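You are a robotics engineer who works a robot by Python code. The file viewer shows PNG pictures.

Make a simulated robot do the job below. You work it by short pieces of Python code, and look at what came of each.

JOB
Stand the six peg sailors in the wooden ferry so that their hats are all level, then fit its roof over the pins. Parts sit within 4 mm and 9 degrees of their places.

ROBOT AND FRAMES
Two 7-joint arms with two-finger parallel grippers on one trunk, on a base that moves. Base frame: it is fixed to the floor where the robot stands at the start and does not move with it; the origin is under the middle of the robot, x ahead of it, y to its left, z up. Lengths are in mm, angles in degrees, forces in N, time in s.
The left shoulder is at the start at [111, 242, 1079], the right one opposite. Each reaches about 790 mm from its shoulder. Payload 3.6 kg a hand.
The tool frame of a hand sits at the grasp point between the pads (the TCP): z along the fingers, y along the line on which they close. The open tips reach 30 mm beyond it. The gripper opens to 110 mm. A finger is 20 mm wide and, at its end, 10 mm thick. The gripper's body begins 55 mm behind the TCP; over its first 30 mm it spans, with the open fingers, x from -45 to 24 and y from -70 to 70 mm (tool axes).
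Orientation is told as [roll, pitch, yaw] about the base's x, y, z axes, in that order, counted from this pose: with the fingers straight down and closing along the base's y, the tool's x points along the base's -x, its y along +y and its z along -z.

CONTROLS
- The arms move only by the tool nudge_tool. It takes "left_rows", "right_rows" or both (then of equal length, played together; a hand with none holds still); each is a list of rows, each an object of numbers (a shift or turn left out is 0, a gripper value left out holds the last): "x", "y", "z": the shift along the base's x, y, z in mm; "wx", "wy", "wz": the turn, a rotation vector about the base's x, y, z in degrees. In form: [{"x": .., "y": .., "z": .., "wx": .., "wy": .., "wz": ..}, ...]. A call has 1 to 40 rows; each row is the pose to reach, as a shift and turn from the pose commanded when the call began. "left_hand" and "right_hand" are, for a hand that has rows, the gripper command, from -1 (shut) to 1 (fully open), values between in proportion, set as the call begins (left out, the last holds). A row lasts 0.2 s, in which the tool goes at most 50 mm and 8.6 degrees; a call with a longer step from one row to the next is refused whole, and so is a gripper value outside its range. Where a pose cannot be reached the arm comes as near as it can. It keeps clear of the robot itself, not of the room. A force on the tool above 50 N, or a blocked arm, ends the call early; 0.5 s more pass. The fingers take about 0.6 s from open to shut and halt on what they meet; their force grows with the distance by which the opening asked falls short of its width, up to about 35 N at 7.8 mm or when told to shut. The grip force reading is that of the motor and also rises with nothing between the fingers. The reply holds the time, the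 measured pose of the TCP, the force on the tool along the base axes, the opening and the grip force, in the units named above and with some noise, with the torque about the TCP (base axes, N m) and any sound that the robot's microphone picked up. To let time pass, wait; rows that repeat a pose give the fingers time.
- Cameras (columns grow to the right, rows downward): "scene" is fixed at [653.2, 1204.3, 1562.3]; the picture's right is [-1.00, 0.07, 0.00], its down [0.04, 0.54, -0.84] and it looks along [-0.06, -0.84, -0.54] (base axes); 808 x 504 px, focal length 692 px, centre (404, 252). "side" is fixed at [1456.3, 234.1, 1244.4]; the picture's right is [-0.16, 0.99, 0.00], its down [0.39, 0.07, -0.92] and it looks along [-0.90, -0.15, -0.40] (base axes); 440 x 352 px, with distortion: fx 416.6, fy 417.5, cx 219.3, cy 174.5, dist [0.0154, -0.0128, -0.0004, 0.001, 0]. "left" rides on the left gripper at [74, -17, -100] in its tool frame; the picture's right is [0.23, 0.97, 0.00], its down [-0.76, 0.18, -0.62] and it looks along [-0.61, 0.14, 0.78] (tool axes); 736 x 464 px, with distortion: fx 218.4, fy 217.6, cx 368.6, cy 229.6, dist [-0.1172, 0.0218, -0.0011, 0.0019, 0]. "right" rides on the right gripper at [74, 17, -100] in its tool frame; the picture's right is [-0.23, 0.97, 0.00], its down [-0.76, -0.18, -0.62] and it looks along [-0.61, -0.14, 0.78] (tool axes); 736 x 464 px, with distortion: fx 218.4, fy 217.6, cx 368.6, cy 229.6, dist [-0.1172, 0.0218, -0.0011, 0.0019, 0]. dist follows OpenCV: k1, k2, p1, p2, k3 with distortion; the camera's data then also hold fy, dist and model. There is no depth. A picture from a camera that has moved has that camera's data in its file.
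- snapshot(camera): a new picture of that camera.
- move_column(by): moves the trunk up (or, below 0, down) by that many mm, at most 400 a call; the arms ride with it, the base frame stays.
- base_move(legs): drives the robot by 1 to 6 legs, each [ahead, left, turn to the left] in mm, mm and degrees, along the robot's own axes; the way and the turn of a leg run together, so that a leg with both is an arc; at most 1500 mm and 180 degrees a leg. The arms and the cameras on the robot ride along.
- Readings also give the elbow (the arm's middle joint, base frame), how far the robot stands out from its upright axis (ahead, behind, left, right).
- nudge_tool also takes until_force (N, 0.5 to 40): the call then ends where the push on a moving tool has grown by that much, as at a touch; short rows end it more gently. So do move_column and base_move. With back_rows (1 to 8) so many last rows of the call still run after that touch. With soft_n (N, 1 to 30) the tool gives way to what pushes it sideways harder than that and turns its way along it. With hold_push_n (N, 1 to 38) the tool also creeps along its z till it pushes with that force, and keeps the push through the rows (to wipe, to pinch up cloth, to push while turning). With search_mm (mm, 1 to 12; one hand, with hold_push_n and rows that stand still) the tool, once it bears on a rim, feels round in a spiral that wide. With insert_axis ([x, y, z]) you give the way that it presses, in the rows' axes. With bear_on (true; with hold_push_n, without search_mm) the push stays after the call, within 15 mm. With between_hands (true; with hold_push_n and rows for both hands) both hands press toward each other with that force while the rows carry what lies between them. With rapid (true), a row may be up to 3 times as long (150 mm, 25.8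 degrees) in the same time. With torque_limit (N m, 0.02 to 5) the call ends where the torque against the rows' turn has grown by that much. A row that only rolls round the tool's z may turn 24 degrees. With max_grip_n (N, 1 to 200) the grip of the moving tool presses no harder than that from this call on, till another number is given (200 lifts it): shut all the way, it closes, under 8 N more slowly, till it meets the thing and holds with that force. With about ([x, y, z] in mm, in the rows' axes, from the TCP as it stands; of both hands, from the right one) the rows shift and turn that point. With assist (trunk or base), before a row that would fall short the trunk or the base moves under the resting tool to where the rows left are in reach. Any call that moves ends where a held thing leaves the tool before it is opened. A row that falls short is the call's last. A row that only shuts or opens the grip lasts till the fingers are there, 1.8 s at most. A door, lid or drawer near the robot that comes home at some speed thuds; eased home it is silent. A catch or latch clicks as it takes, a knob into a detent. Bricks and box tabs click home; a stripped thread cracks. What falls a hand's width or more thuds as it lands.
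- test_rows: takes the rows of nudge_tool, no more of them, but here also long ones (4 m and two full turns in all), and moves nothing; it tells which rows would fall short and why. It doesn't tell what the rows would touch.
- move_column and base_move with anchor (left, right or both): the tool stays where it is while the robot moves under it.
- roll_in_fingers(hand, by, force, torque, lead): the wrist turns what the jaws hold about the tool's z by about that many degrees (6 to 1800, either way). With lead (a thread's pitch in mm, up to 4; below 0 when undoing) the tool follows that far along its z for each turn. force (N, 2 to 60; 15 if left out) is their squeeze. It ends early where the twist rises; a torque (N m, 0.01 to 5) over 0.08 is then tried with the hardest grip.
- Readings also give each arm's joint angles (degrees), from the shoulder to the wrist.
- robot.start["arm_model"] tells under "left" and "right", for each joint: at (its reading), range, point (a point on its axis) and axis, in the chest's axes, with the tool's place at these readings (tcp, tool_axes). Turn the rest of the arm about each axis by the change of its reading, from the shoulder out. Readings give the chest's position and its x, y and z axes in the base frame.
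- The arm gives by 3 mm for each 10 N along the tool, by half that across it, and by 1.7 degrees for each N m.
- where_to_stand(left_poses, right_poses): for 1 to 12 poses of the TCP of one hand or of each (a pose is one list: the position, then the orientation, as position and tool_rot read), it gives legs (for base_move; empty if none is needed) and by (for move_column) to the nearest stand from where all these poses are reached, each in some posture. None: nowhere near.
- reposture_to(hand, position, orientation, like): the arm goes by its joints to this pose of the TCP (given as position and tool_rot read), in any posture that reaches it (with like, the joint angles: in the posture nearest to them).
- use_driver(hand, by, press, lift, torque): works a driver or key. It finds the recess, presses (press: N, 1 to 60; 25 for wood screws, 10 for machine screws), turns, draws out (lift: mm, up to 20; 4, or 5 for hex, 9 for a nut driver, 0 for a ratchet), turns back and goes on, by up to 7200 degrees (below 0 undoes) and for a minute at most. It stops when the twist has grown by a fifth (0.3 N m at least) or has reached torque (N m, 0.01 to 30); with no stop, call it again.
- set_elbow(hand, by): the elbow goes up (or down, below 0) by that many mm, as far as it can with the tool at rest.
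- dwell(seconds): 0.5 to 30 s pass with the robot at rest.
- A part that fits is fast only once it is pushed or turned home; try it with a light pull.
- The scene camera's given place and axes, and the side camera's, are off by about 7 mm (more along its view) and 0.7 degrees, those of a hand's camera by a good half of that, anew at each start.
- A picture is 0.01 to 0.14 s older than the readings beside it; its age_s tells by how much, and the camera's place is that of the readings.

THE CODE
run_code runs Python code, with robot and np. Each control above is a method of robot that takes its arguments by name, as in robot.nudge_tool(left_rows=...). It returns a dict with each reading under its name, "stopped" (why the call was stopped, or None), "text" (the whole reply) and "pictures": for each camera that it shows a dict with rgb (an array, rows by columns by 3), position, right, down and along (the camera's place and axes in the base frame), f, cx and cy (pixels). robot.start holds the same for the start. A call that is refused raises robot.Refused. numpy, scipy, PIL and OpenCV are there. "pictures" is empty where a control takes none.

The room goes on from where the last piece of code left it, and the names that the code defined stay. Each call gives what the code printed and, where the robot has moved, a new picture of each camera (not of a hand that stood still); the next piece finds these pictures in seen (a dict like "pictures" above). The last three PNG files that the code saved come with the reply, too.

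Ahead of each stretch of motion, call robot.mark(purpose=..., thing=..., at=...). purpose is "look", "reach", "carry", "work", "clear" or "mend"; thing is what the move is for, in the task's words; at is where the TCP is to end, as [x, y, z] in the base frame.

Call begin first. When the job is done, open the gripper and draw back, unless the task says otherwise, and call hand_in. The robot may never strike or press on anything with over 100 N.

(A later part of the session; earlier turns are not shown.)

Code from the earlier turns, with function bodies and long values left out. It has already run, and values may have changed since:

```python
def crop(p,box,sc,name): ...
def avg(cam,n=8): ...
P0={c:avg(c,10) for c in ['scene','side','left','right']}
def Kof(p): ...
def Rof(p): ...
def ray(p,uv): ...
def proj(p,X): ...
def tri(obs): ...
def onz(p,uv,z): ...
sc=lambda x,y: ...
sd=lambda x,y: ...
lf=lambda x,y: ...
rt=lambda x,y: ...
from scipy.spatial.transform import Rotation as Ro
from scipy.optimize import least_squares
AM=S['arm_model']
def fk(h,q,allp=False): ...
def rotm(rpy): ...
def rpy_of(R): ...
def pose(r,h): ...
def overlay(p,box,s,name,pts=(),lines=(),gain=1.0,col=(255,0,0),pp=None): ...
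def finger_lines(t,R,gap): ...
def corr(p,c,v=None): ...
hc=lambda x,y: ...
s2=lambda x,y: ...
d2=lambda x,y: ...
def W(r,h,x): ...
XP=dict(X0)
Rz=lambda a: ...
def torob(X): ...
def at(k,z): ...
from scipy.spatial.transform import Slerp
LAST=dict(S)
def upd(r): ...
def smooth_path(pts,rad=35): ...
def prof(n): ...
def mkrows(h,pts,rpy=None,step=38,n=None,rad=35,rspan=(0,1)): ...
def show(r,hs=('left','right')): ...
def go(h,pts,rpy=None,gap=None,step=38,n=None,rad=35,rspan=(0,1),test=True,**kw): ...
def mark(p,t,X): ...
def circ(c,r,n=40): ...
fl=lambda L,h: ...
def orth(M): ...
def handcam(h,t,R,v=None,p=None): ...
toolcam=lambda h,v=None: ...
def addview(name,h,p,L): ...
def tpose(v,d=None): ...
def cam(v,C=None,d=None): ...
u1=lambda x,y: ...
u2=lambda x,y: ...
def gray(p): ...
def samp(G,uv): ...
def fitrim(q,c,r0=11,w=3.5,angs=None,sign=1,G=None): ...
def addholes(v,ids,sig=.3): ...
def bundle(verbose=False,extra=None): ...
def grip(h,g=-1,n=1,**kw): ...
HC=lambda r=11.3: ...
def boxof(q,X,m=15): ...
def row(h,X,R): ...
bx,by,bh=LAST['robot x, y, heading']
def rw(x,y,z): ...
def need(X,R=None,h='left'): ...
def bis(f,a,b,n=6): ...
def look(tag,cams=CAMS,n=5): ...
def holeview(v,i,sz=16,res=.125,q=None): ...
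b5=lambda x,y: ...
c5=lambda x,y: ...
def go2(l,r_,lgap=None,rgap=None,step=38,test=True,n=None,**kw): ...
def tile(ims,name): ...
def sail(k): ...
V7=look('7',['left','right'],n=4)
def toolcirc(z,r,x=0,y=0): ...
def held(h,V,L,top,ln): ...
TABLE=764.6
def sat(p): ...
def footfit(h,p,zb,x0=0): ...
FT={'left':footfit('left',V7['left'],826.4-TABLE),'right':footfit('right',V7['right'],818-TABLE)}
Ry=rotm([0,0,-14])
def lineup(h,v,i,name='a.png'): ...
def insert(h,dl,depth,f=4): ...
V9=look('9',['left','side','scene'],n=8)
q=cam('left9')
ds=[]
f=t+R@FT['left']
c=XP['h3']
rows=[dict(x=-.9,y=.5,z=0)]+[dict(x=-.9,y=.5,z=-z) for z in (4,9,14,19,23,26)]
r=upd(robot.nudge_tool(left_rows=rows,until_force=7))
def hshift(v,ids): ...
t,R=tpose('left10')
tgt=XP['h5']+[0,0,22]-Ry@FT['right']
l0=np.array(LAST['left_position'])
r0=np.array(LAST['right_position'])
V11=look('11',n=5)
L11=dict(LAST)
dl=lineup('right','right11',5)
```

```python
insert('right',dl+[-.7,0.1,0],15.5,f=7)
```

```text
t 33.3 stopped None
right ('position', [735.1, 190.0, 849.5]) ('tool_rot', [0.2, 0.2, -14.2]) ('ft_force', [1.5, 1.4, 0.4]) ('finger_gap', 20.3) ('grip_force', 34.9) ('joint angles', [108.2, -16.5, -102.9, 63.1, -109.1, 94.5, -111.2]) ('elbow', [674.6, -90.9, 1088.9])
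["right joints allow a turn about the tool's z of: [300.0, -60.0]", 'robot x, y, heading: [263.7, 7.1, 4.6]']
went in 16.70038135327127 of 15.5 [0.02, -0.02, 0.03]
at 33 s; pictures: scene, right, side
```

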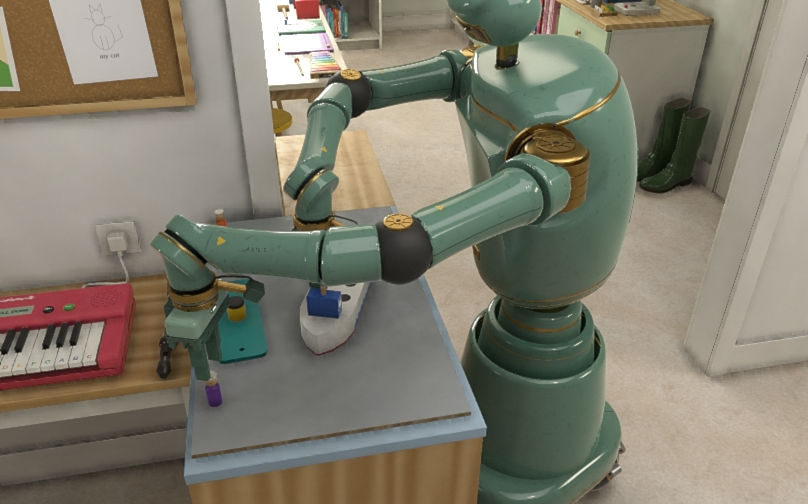

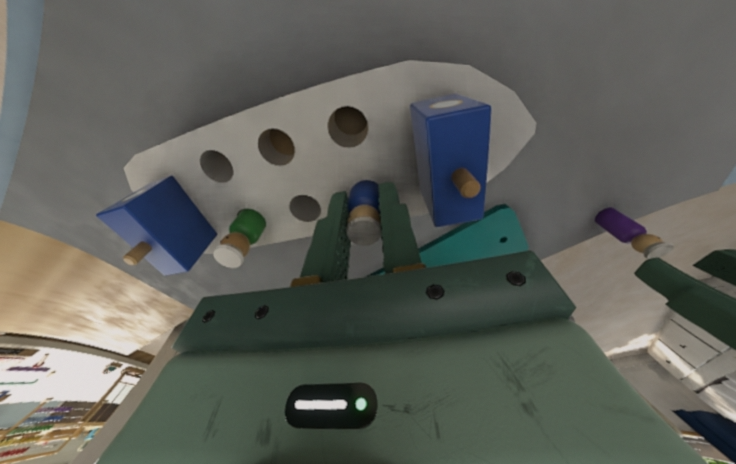

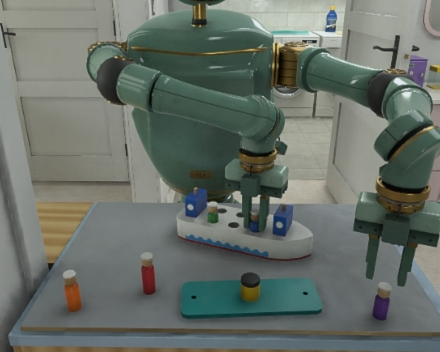

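```python
mark('clear','blue peg sailor',[820,-60,940])
grip('right',34/55-1)
mark('reach','purple peg sailor',at('purple',822))
r0=np.array(LAST['right_position'])
go2(dict(pts=[XP['purple']+[.8,.2,-3]],rpy=[0,0,-14]),dict(pts=[np.r_[r0[:2],925],[820,-60,940]],rpy=[0,0,-14],rad=35))
grip('left')
V12=look('12',['left','right'],n=5); L12=dict(LAST)
FT['left']=footfit('left',V12['left'],LAST['left_position'][2]-TABLE)
tile([held('left',V12,L12,FT['left'][2]-62,62)],'a.png')
```

```text
t 33.9 stopped None
right ('position', [735.5, 189.5, 848.3]) ('tool_rot', [0.2, 0.2, -14.2]) ('ft_force', [0.3, -0.4, 0.4]) ('finger_gap', 34.0) ('grip_force', 0.1) ('joint angles', [108.1, -16.4, -102.9, 63.3, -109.2, 94.4, -111.0]) ('elbow', [670.3, -89.4, 1088.8])
["right joints allow a turn about the tool's z of: [300.0, -60.0]", 'robot x, y, heading: [263.6, 7.0, 4.5]']
t 36.8 stopped None
left ('position', [896.6, 405.9, 824.3]) ('tool_rot', [0.0, -0.1, -13.9]) ('ft_force', [0.1, 0.2, 0.6]) ('finger_gap', 34.3) ('grip_force', 0.1) ('joint angles', [97.0, 34.8, -87.1, 50.1, 117.7, -101.9, 28.2]) ('elbow', [608.7, 428.7, 1044.4])
right ('position', [819.7, -59.6, 941.0]) ('tool_rot', [-0.1, -0.2, -14.1]) ('ft_force', [-1.4, 0.1, -0.4]) ('finger_gap', 34.0) ('grip_force', 0.1) ('joint angles', [122.5, 25.1, -105.4, 90.7, -104.5, 99.1, -129.2]) ('elbow', [678.9, -311.5, 1161.0])
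["left joints allow a turn about the tool's z of: [200.0, -150.0]", "right joints allow a turn about the tool's z of: [330.0, -40.0]", 'robot x, y, heading: [263.7, 7.0, 4.5]']
t 37.3 stopped None
left ('position', [896.8, 405.6, 822.4]) ('tool_rot', [0.0, -0.1, -13.9]) ('ft_force', [0.0, -0.2, -0.3]) ('finger_gap', 19.9) ('grip_force', 35.2) ('joint angles', [97.0, 34.6, -87.1, 49.6, 117.8, -102.0, 28.0]) ('elbow', [607.1, 425.3, 1042.4])
["left joints allow a turn about the tool's z of: [200.0, -150.0]", 'robot x, y, heading: [263.7, 7.0, 4.5]']
left foot [ 0.41 -0.04] 0.1 free r [ 0.14  0.03 10.43]
at 37 s; pictures: scene, right, left, side, a.png
```

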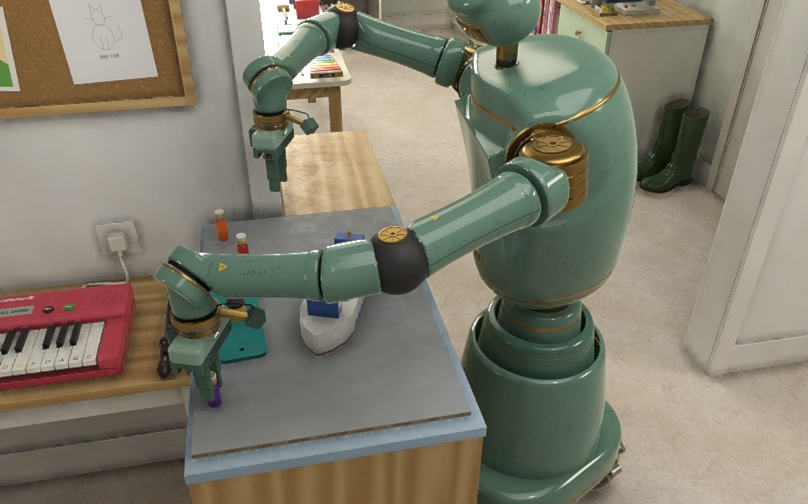

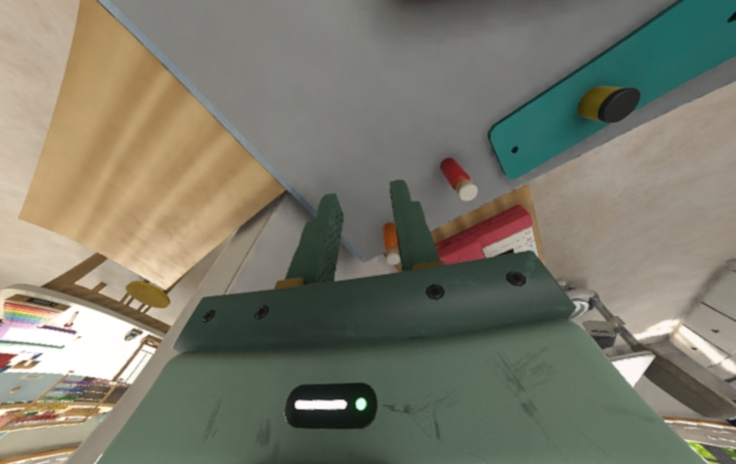

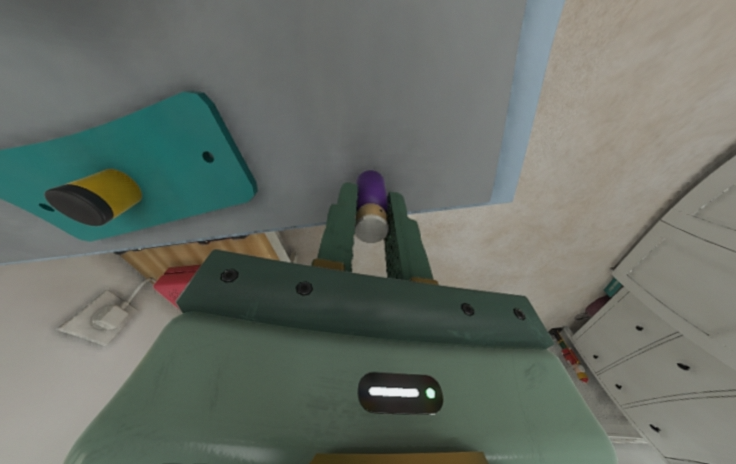

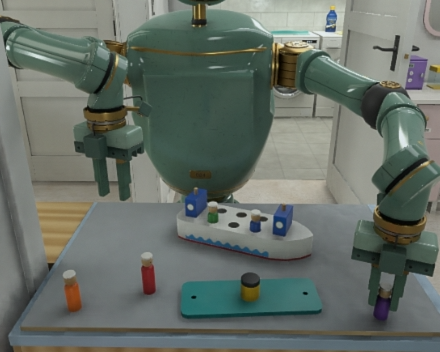

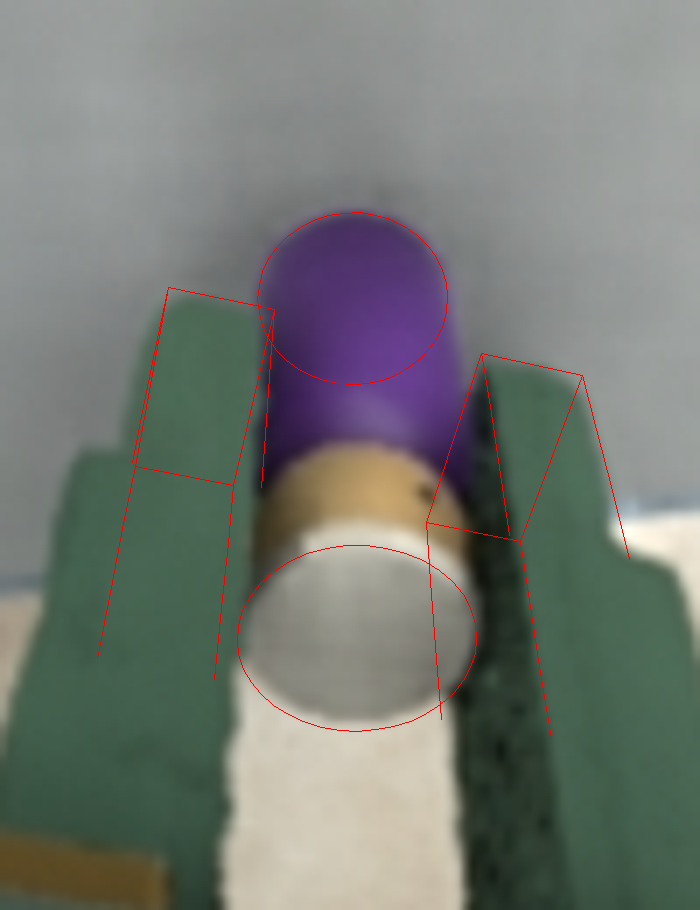

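```python
mark('carry','purple peg sailor',at('h1',849))
tgt=XP['h1']+[0.5,0.3,22]-Ry@FT['left']; l0=np.array(LAST['left_position'])
go('left',[np.r_[l0[:2],885],[770,265,948],np.r_[tgt[:2],945],tgt],[0,0,-14],rad=40)
V13=look('13',['left'],n=8); L13=dict(LAST)
f2=footfit('left',V13['left'],FT['left'][2])
dl=lineup('left','left13',1); hs=hshift('left13',(0,2))
if np.linalg.norm(f2-FT['left'])<1 and np.linalg.norm(dl[:2])<4 and LAST['left_finger_gap']>18:
    insert('left',dl+[-.7,0.1,0],20.5,f=7)
```

```text
t 40.6 stopped None
left ('position', [682.2, 157.4, 893.2]) ('tool_rot', [0.1, 0.2, -14.2]) ('ft_force', [-0.6, -0.5, -0.6]) ('finger_gap', 19.9) ('grip_force', 34.8) ('joint angles', [112.4, 36.0, -97.4, 121.7, 125.4, -101.7, 97.8]) ('elbow', [605.5, 432.5, 1108.7])
["left joints allow a turn about the tool's z of: [310.0, -110.0]", 'robot x, y, heading: [263.7, 7.0, 4.5]']
left foot [ 0.54 -0.1 ] 0.12 free r [ 0.18 -0.05 10.52]
hole [681.11 157.87 812.8 ] 11.45 0.06 vs model [1.66 0.76 0.  ] foot [681.62 157.61 835.4 ] delta [ -0.51   0.26 -22.6 ]
[[1.47, 1.07], [1.35, 0.78]]
t 42.9 stopped None
left ('position', [680.8, 158.2, 849.8]) ('tool_rot', [-0.1, 0.0, -14.2]) ('ft_force', [1.8, -2.3, 0.1]) ('finger_gap', 19.9) ('grip_force', 35.0) ('joint angles', [106.4, 36.2, -99.3, 121.9, 116.8, -98.7, 97.1]) ('elbow', [607.2, 433.0, 1079.2])
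["left joints allow a turn about the tool's z of: [300.0, -80.0]", 'robot x, y, heading: [263.7, 7.0, 4.5]']
went in 20.797947904902344 of 20.5 [-0.05, -0.03, 0.0]
at 43 s; pictures: scene, left, side, a.png
```

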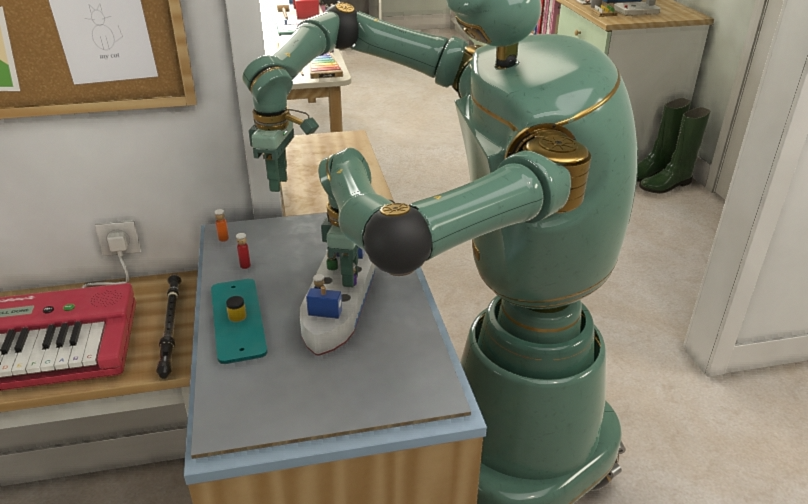

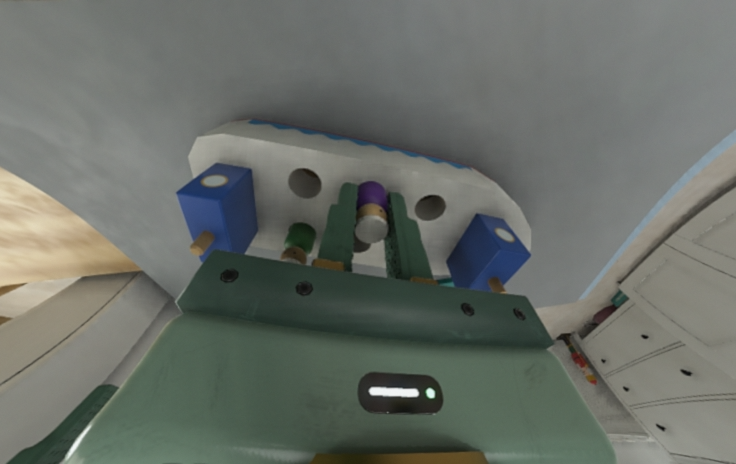

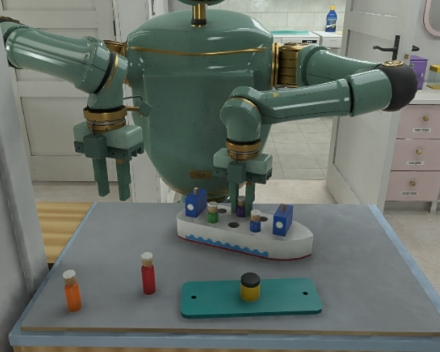

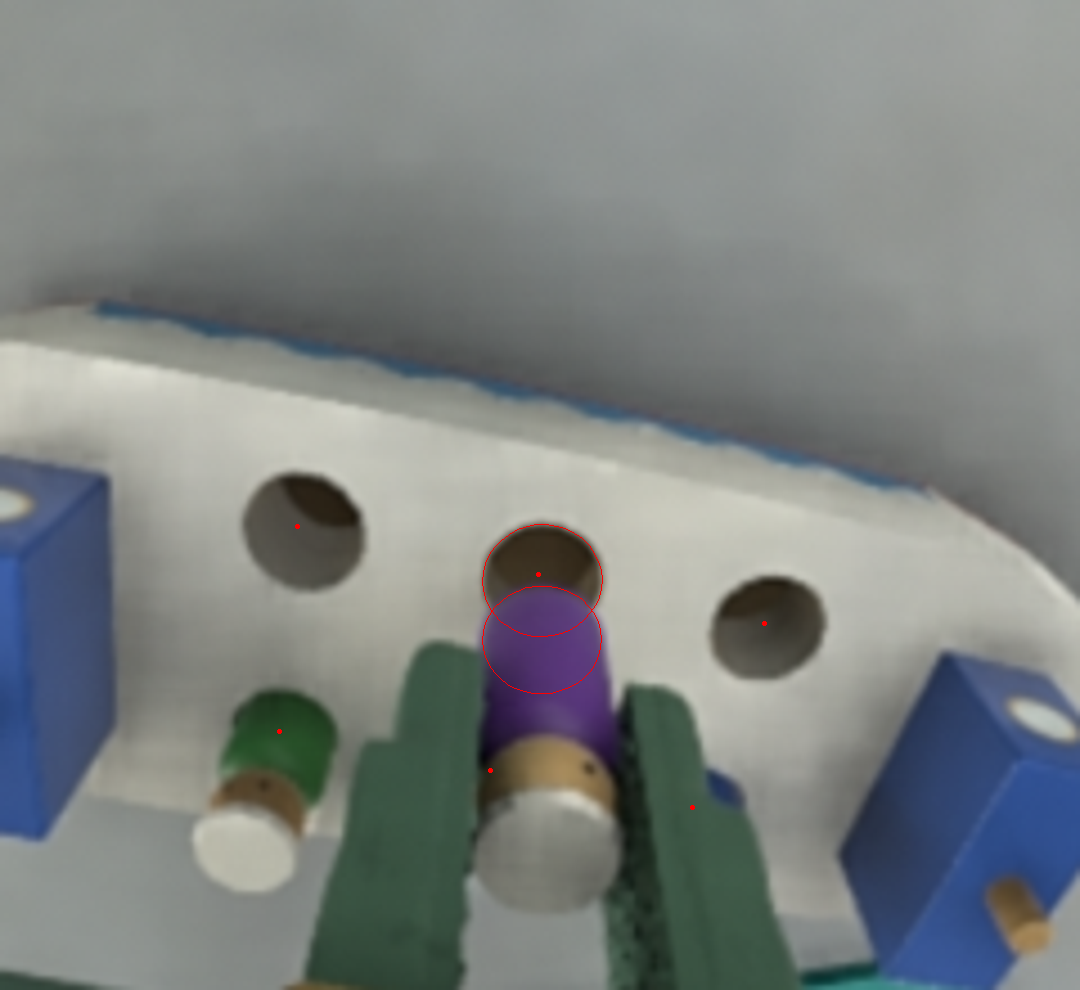

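```python
ax=XP['rB']-XP['rS']; print(np.linalg.norm(ax),np.degrees(np.arctan2(-ax[0],ax[1]))); ax/=np.linalg.norm(ax); ay=np.r_[ax[1],-ax[0],0]; rc=(XP['rB']+XP['rS'])/2; print(rc,XP['fun'])
def rooflines(t,R,Lh=116,Wh=42,th=10,fr=16,fh=35,cr=12):
    # roof frame: origin at top-face centre, x across, y along, z up
    o=[]
    for sx,sy,a0 in ((1,1,0),(-1,1,90),(-1,-1,180),(1,-1,270)):
        for a in np.radians(np.linspace(a0,a0+90,4)): o.append([sx*(Wh-cr)+cr*np.cos(a),sy*(Lh-cr)+cr*np.sin(a),0])
    o=np.array(o+o[:1]); o=np.vstack([np.linspace(a,b,8) for a,b in zip(o[:-1],o[1:])])
    L=[o,o-[0,0,th],circ([0,0,0],fr),circ([0,0,fh],fr),circ([0,95,0],4.5),circ([0,-95,0],4.5)]
    return [l@R.T+t for l in L]
RR=np.c_[ay,ax,[0,0,1]]
overlay(V7['left'],(70,170,320,300),6,'a.png',lines=rooflines(rc,RR),pp=cam('left7'),gain=1.5)
overlay(V12['right'],(470,0,736,200),5.5,'b.png',lines=rooflines(rc,RR),pp=cam('right12'),gain=1.5)
gl=[[[x,y,0] for y in range(300,1300,50)] for x in (250,500,750)]+[[[x,y,0] for x in range(200,800,50)] for y in (600,800,1000,1200)]
overlay(P0['left'],(360,0,736,300),3.5,'c.png',lines=gl,pp=cam('left0'))
```

```text
190.31867512205355 12.076110068396584
[887.8  194.86 774.59] [886.73 195.21 809.42]
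at 43 s; pictures: a.png, b.png, c.png
```

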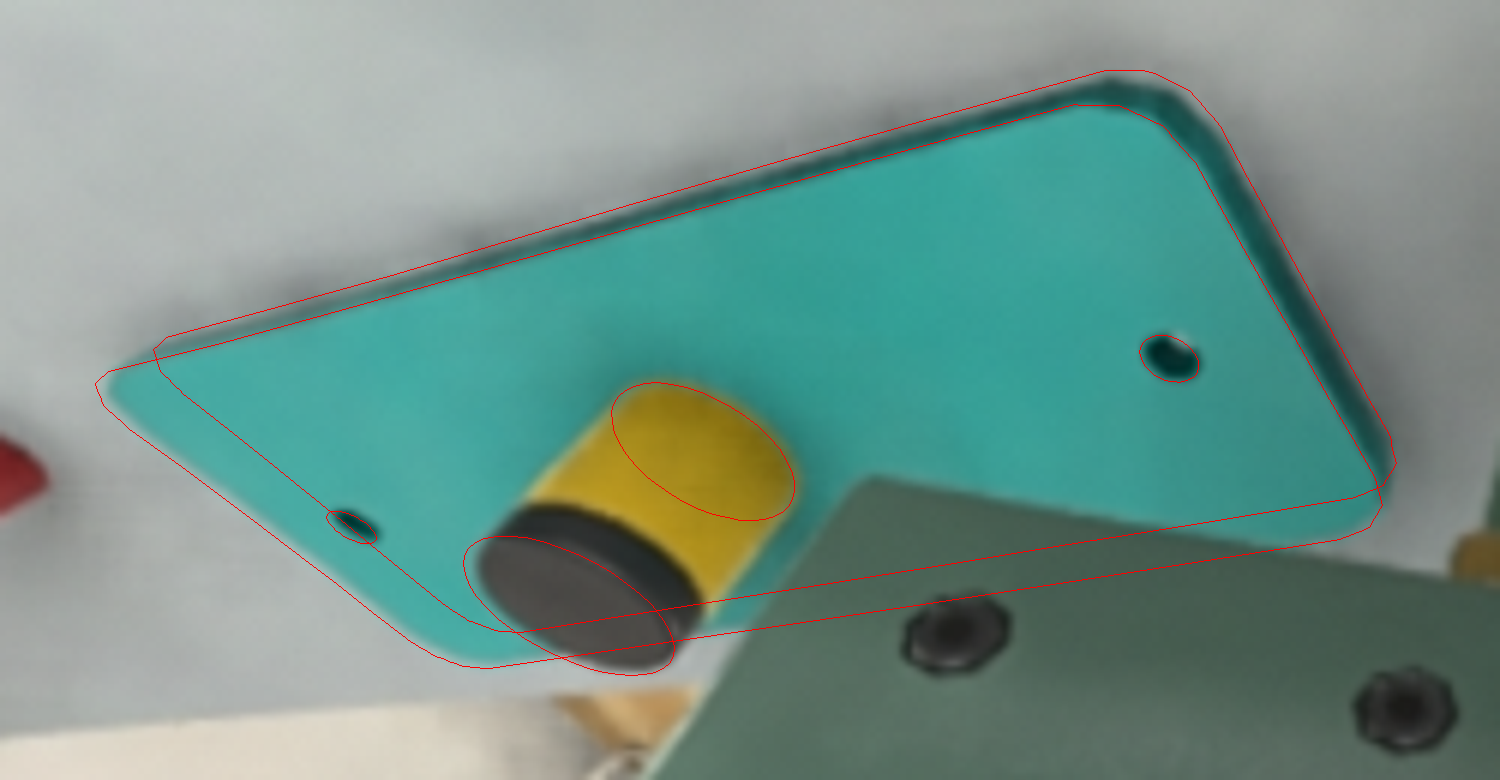

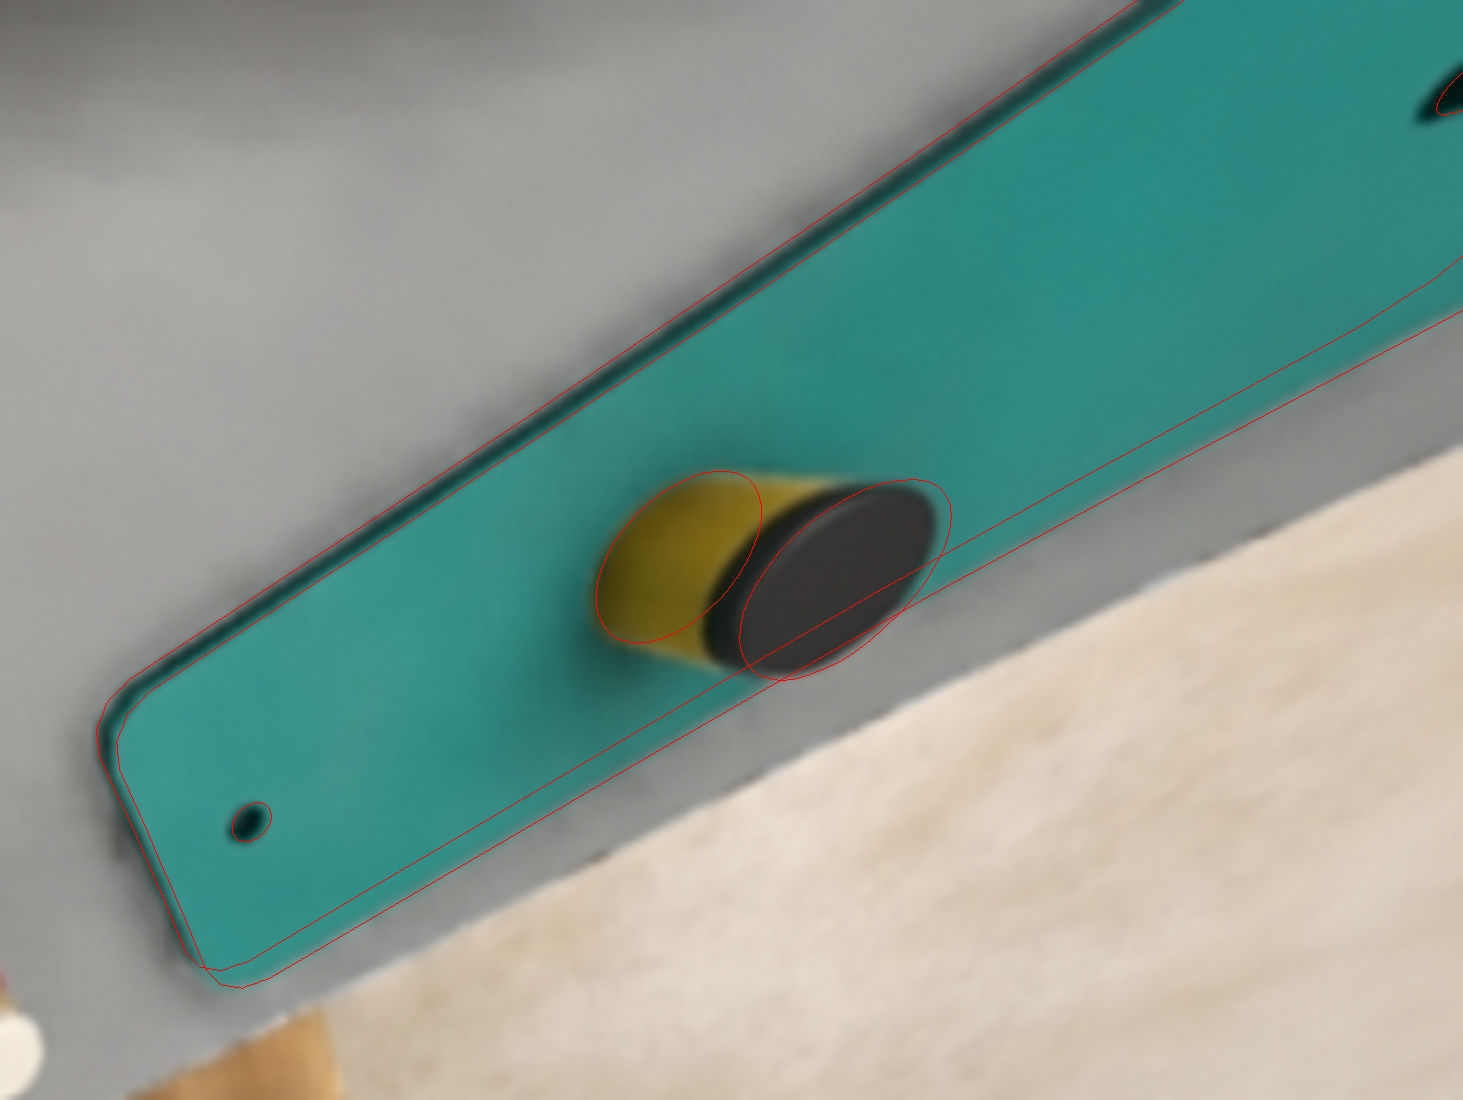

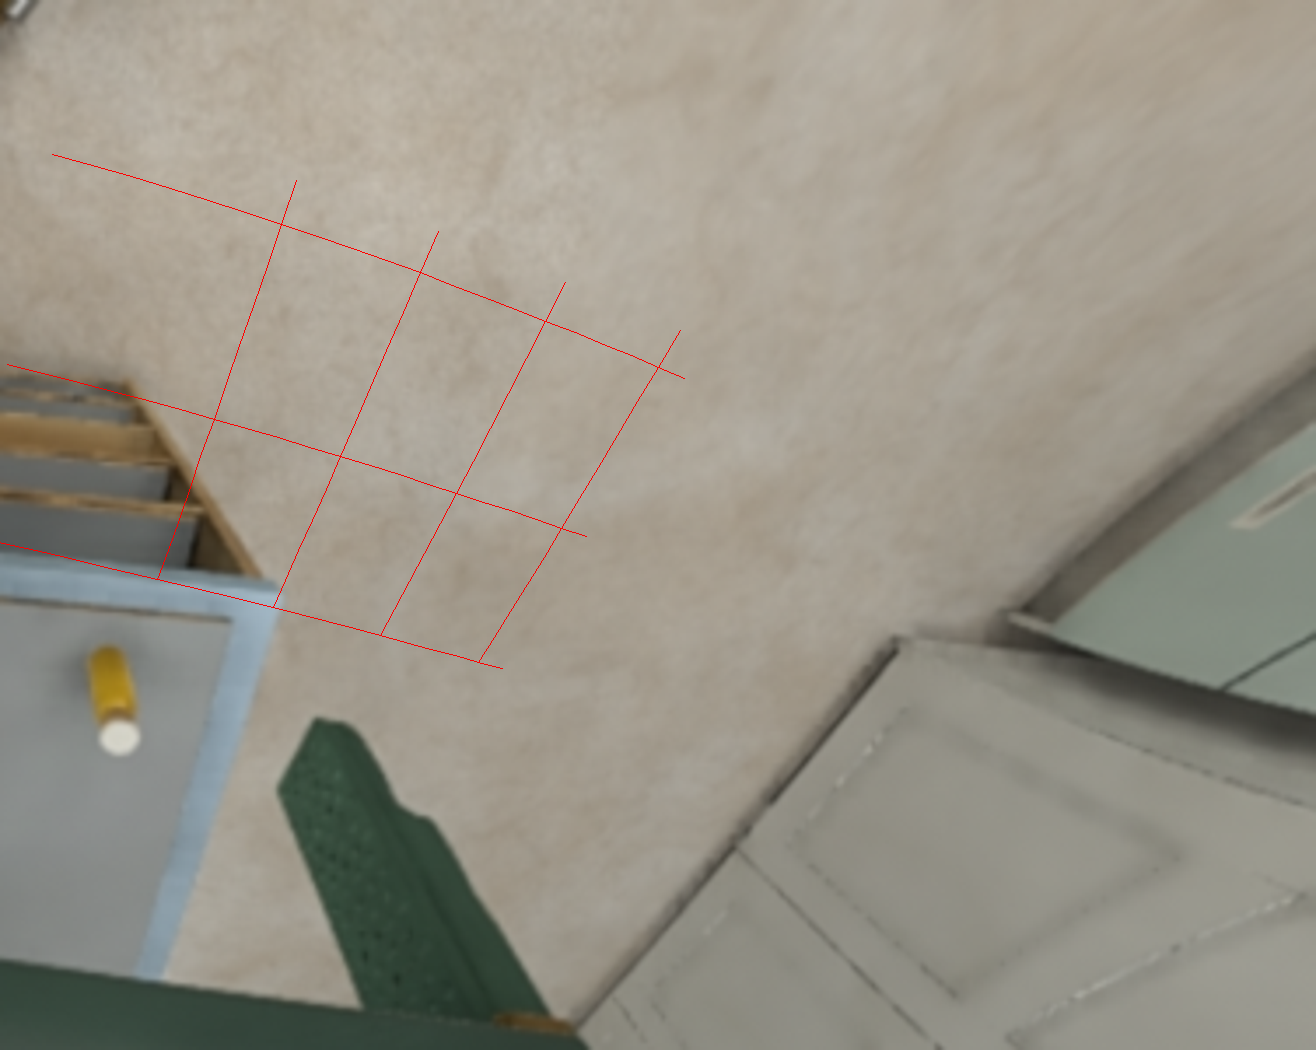

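```python
def base():
    global bx,by,bh; bx,by,bh=LAST['robot x, y, heading']
base()
def rR(rpy,spin=0): return Rz(bh)@rotm(rpy)@Rz(spin)
def seq(h,pl):
    rows=[];prev=np.zeros(3)
    for X,R in pl:
        rr=row(h,X,R); w=np.array([rr['wx'],rr['wy'],rr['wz']]); a=np.linalg.norm(w)
        if a>1e-6:
            w2=w/a*(a-360)
            if np.linalg.norm(w2-prev)<np.linalg.norm(w-prev): w=w2
        prev=w; rr.update(wx=float(w[0]),wy=float(w[1]),wz=float(w[2])); rows.append(rr)
    return rows
def tst(h,pl): return robot.test_rows(**{h+'_rows':seq(h,pl)})['text']
def chest(pitch,pos): return np.array(pos,float),Ro.from_euler('y',pitch,degrees=True).as_matrix()
CH0=chest(14.8,[92.9,0,1084.7]); CH1=chest(26,[164,0,890])
def ik(h,X,R,q0,CH,w=.02):
    lo,hi=np.array(AM[h]['range']).T
    def f(q):
        t,Rr=fk(h,q); return np.r_[CH[0]+CH[1]@t-X,200*Ro.from_matrix(CH[1]@Rr@R.T).as_rotvec(),w*(q-q0)]
    s=least_squares(f,np.clip(q0,lo+.1,hi-.1),bounds=(lo,hi)); return s.x,np.linalg.norm(s.fun[:6]),CH[0]+CH[1]@fk(h,s.x,True)[2][3]
def ikpath(h,pl,q0,CH,n=6):
    q=np.array(q0,float); t,R=fk(h,q); t=CH[0]+CH[1]@t; R=CH[1]@R
    for X,R2 in pl:
        sl=Slerp([0,1],Ro.from_matrix([R,R2])); em=0
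        for u in np.linspace(0,1,n+1)[1:]:
            q,e,el=ik(h,t+(np.array(X)-t)*u,sl(u).as_matrix(),q,CH); em=max(em,e)
        print('  ',np.array(X).round(),q.round(),'err',round(em,1),'elbow',el.round()); t,R=np.array(X,float),R2
    return q
for sp in (0,180):
    pl=[((430,120,960),rotm([0,0,-18])),((520,150,965),rotm([-45,0,-18])@Rz(sp/2)),((581,125,950),rotm([-90,0,-18])@Rz(sp)),((560,150,700),rotm([-50,0,-5])@Rz(sp)),((420,50,500),rotm([-25,0,0])@Rz(sp)),((340,-30,440),rotm([-22,0,0])@Rz(sp))]
    print(sp,tst('left',[(rw(*X),Rz(bh)@R) for X,R in pl]))
    q=ikpath('left',pl,LAST['left_joint angles'],CH0); ikpath('left',[((275,-45,222),rotm([-22,0,0])@Rz(sp)),((275,-115,290),rotm([-22,0,0])@Rz(sp))],q,CH1)
for sp in (0,180):
    pl=[((586,-315,950),rotm([0,0,-18])),((660,-150,800),rotm([0,0,0])@Rz(sp/3)),((560,-150,540),rotm([0,0,0])@Rz(sp*2/3)),((400,-180,390),rotm([0,0,0])@Rz(sp)),((305,-220,335),rotm([0,0,0])@Rz(sp))]
    print(sp,tst('right',[(rw(*X),Rz(bh)@R) for X,R in pl]))
    q=ikpath('right',pl,LAST['right_joint angles'],CH0); ikpath('right',[((275,-220,120),rotm([0,0,0])@Rz(sp)),((275,-220,97),rotm([0,0,0])@Rz(sp))],q,CH1)
print(onz(cam('scene0'),(712,375),0),onz(cam('scene0'),(808,358),0),onz(cam('side0'),(392,215),0))
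```

```text
0 every row is in reach
   [430 120 960] [ 122.   36.  -95.  121.  138. -105.   99.] err 0.0 elbow [ 369.  403. 1157.]
   [520 150 965] [ 98.  49. -77.  94. 154. -93.  53.] err 0.0 elbow [ 338.  457. 1059.]
   [581 125 950] [  64.   18.  -20.   61.  164. -124.   58.] err 0.0 elbow [355. 330. 904.]
   [560 150 700] [  45.   19.  -20.   68.  109. -106.   39.] err 0.0 elbow [286. 333. 836.]
   [420  50 500] [ 24.   7. -34.  71.  56. -75.  43.] err 0.0 elbow [184. 263. 776.]
   [340 -30 440] [ 19.  -3. -42.  57.  38. -58.  46.] err 0.0 elbow [158. 203. 773.]
   [275 -45 222] [ 13.  -3. -45.  65.  21. -50.  50.] err 0.0 elbow [133. 207. 574.]
   [ 275 -115  290] [  9. -11. -45.  75.  14. -64.  59.] err 0.0 elbow [112. 163. 586.]
180 every row is in reach
   [430 120 960] [ 122.   36.  -95.  121.  138. -105.   99.] err 0.0 elbow [ 369.  403. 1157.]
   [520 150 965] [  85.   45.  -58.   94.  150. -105.  -26.] err 0.0 elbow [ 341.  445. 1014.]
   [581 125 950] [  64.   18.  -20.   61.  164. -124. -122.] err 0.0 elbow [355. 330. 904.]
   [560 150 700] [  45.   19.  -20.   68.  109. -106. -141.] err 0.0 elbow [286. 333. 836.]
   [420  50 500] [  24.    7.  -34.   71.   56.  -75. -137.] err 0.0 elbow [184. 263. 776.]
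   [340 -30 440] [  19.   -3.  -42.   57.   38.  -58. -134.] err 0.0 elbow [158. 204. 772.]
   [275 -45 222] [  13.   -3.  -45.   65.   21.  -50. -130.] err 0.0 elbow [133. 207. 574.]
   [ 275 -115  290] [   9.  -11.  -45.   75.   14.  -64. -121.] err 0.0 elbow [112. 163. 586.]
0 every row is in reach
   [ 586 -315  950] [ 128.   47. -114.   84. -105.  102. -160.] err 0.0 elbow [ 331. -451. 1159.]
   [ 660 -150  800] [ 104.   14. -110.   53. -103.   87. -169.] err 0.0 elbow [ 420. -293. 1066.]
   [ 560 -150  540] [  75.   11. -111.   45. -111.   59. -154.] err 0.0 elbow [ 376. -275.  915.]
   [ 400 -180  390] [  53.   12. -115.   42. -123.   38. -135.] err 0.0 elbow [ 295. -283.  829.]
   [ 305 -220  335] [  41.   14. -115.   37. -130.   26. -125.] err 0.0 elbow [ 238. -291.  798.]
   [ 275 -220  120] [  41.   18. -108.   43. -163.   27. -102.] err 0.0 elbow [ 255. -309.  585.]
   [ 275 -220   97] [  37.    5. -108.   16. -133.   14. -125.] err 0.1 elbow [ 234. -243.  573.]
180 every row is in reach
   [ 586 -315  950] [ 128.   47. -114.   84. -105.  102. -160.] err 0.0 elbow [ 331. -451. 1159.]
   [ 660 -150  800] [ 103.   15. -107.   53. -107.   89. -109.] err 0.0 elbow [ 420. -295. 1061.]
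   [ 560 -150  540] [  71.   12. -102.   45. -120.   64.  -36.] err 0.0 elbow [ 368. -279.  903.]
   [ 400 -180  390] [  46.   14.  -93.   42. -139.   46.   36.] err 0.0 elbow [ 270. -290.  814.]
   [ 305 -220  335] [  35.   15.  -92.   37. -143.   32.   42.] err 0.0 elbow [ 215. -297.  789.]
   [ 275 -220  120] [  39.   18. -100.   43. -164.   29.   71.] err 0.1 elbow [ 244. -312.  583.]
   [ 275 -220   97] [  36.    6.  -99.   16. -138.   15.   50.] err 0.1 elbow [ 232. -243.  572.]
[-471.38 -394.1     0.  ] [-832.   -454.15    0.  ] [-938.3   920.26    0.  ]
at 43 s; pictures: scene, side
```

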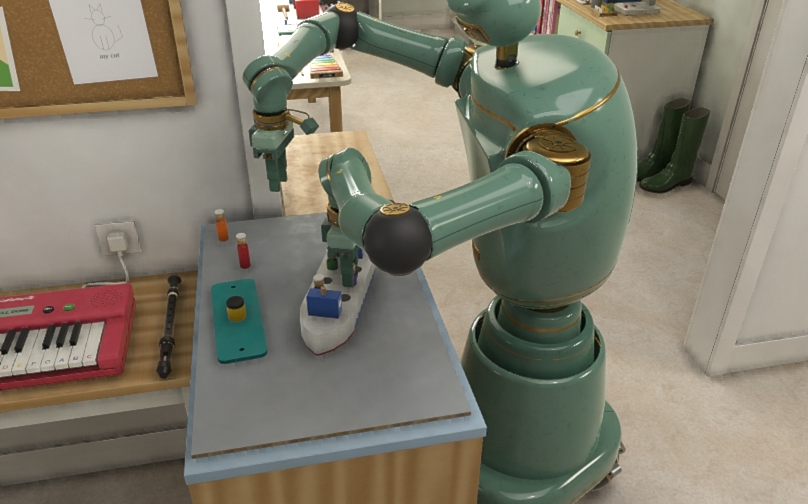

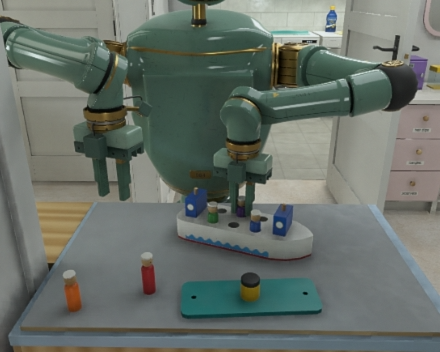

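```python
def mkrows(h,pts,rpy=None,step=38,n=None,rad=35,rspan=(0,1),Rs=None,us=None,rstep=7):
    t0,Ra=pose(LAST,h); P,s=smooth_path([t0]+list(pts),rad)
    if Rs is None: Rs=[Ra if rpy is None else rotm(rpy)]
    us=np.linspace(rspan[0],rspan[1],len(Rs)+1) if us is None else us
    sl=Slerp(us,Ro.from_matrix([Ra]+list(Rs))); ori=lambda u:sl(np.clip(u,us[0],us[-1]))
    if n is None:
        n=1
        while True:
            u=np.r_[0,prof(n)]; O=ori(u)
            if np.diff(u).max()*s[-1]<=step and np.degrees((O[1:]*O[:-1].inv()).magnitude()).max()<=rstep: break
            n+=1
    rows=[];prev=np.zeros(3)
    for u in prof(n):
        X=np.array([np.interp(u*s[-1],s,P[:,i]) for i in range(3)])
        w=np.degrees(Ro.from_matrix(ori(u).as_matrix()@Ra.T).as_rotvec()); a=np.linalg.norm(w)
        if a>1e-6 and np.linalg.norm(w/a*(a-360)-prev)<np.linalg.norm(w-prev): w=w/a*(a-360)
        prev=w; rows.append(dict(zip(['x','y','z','wx','wy','wz'],map(float,np.r_[X-t0,w]))))
    return rows
def run(h,rows,gap=None,test=True,**kw):
    a={h+'_rows':rows}
    if test:
        tx=robot.test_rows(**a)['text']
        if 'every row' not in tx: raise RuntimeError(tx)
    if gap is not None: a[h+'_hand']=float(gap/55-1)
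    r=upd(robot.nudge_tool(**a,**kw)); show(r,[h]); return r
mark('clear','purple peg sailor',rw(615,88,925))
grip('left',34/55-1)
l0=np.array(LAST['left_position'])
rows=mkrows('left',[np.r_[l0[:2],955],rw(530,140,965),rw(615,88,925)],Rs=[rR([-30,0,-12],90),rR([-90,0,-8],180)],us=[.19,.58,1],rstep=8.2,rad=40); print(len(rows))
run('left',rows)
```

```text
t 43.5 stopped None
left ('position', [678.7, 158.6, 849.2]) ('tool_rot', [-0.1, 0.0, -14.2]) ('ft_force', [0.9, -0.3, 0.2]) ('finger_gap', 34.0) ('grip_force', 0.0) ('joint angles', [106.3, 36.2, -99.4, 122.0, 116.7, -98.6, 97.2]) ('elbow', [608.4, 435.1, 1080.4])
["left joints allow a turn about the tool's z of: [300.0, -80.0]", 'robot x, y, heading: [263.6, 7.1, 4.6]']
33
t 50.7 stopped None
left ('position', [869.8, 140.9, 925.5]) ('tool_rot', [90.1, 0.1, 176.8]) ('ft_force', [0.4, -0.3, 0.5]) ('finger_gap', 34.0) ('grip_force', 0.0) ('joint angles', [63.7, 14.5, -21.5, 56.3, 150.4, -108.0, -135.1]) ('elbow', [591.8, 340.6, 899.5])
["left joints allow a turn about the tool's z of: [70.0, -310.0]", 'robot x, y, heading: [263.7, 7.0, 4.5]']
at 51 s; pictures: scene, left, side
```

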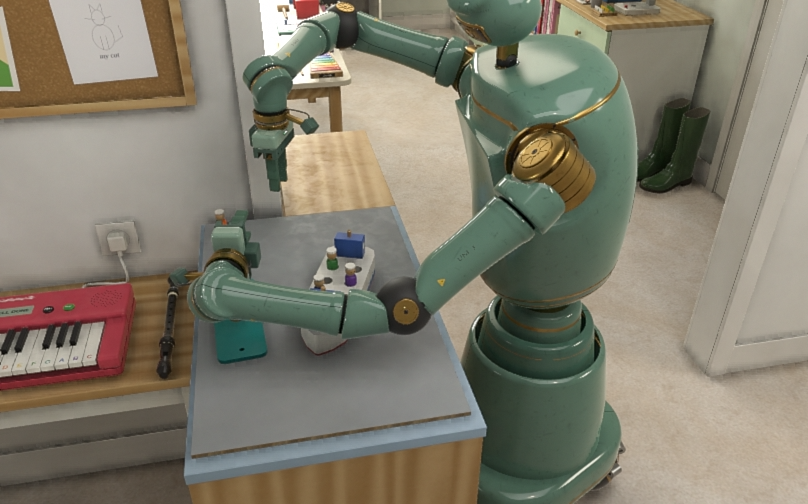

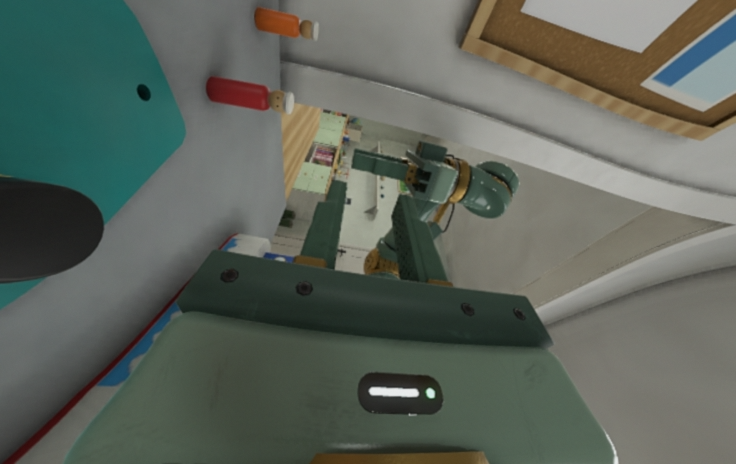

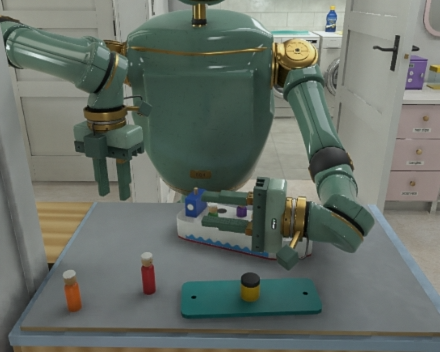

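```python
def leg_to(x,y,hh):
    base(); dh=hh-bh; d=Rz(-(bh+dh/2))@np.array([x-bx,y-by,0]); a=np.radians(dh)/2; k=1 if abs(a)<1e-6 else a/np.sin(a)
    return [float(d[0]*k),float(d[1]*k),float(dh)]
mark('mend','roof',XP['fun'])
lg=leg_to(231,-5,30);print(lg)
r=upd(robot.base_move(legs=[lg])); show(r); base(); print(LAST['stands out'])
if r['stopped'] is None:
    go('right',[np.r_[rc[:2],905],np.r_[rc[:2],858]],[0,0,12.1],gap=56,rad=50)
    V14=look('14',['right','side','scene'],n=5); L14=dict(LAST)
    RD=dict(Lh=115,Wh=42,th=9,fr=16,fh=34)
    overlay(V14['right'],(200,80,540,290),4.5,'a.png',lines=rooflines(rc,RR,**RD)+fl(L14,'right'),pp=cam('right14'),gain=1.4)
```

```text
[-35.07642892348216, -1.7779675139572193, 25.5]
t 52.5 stopped None
left ('position', [719.7, 375.0, 924.5]) ('tool_rot', [90.2, 0.0, -158.0]) ('ft_force', [1.0, 0.4, 0.3]) ('finger_gap', 34.0) ('grip_force', 0.1) ('joint angles', [63.7, 14.5, -21.5, 56.4, 150.3, -107.9, -135.1]) ('elbow', [387.1, 438.9, 898.2])
right ('position', [759.6, 173.3, 940.4]) ('tool_rot', [-0.1, 0.0, 11.1]) ('ft_force', [0.3, 0.9, -0.3]) ('finger_gap', 34.0) ('grip_force', 0.1) ('joint angles', [122.5, 25.0, -105.4, 90.6, -104.5, 99.1, -129.2]) ('elbow', [742.2, -117.2, 1159.0])
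['robot x, y, heading: [225.7, -11.4, 29.8]']
[735.0, 320.0, 375.0, 419.0]
t 54.4 stopped None
right ('position', [889.4, 194.6, 858.6]) ('tool_rot', [-0.1, 0.0, 12.1]) ('ft_force', [-0.5, 0.3, 0.6]) ('finger_gap', 56.3) ('grip_force', 0.3) ('joint angles', [109.6, 12.8, -110.0, 48.0, -102.1, 94.9, -157.9]) ('elbow', [732.1, -48.5, 1094.8])
["right joints allow a turn about the tool's z of: [340.0, -10.0]", 'robot x, y, heading: [225.7, -11.4, 29.8]']
at 54 s; pictures: scene, right, left, side, a.png
```

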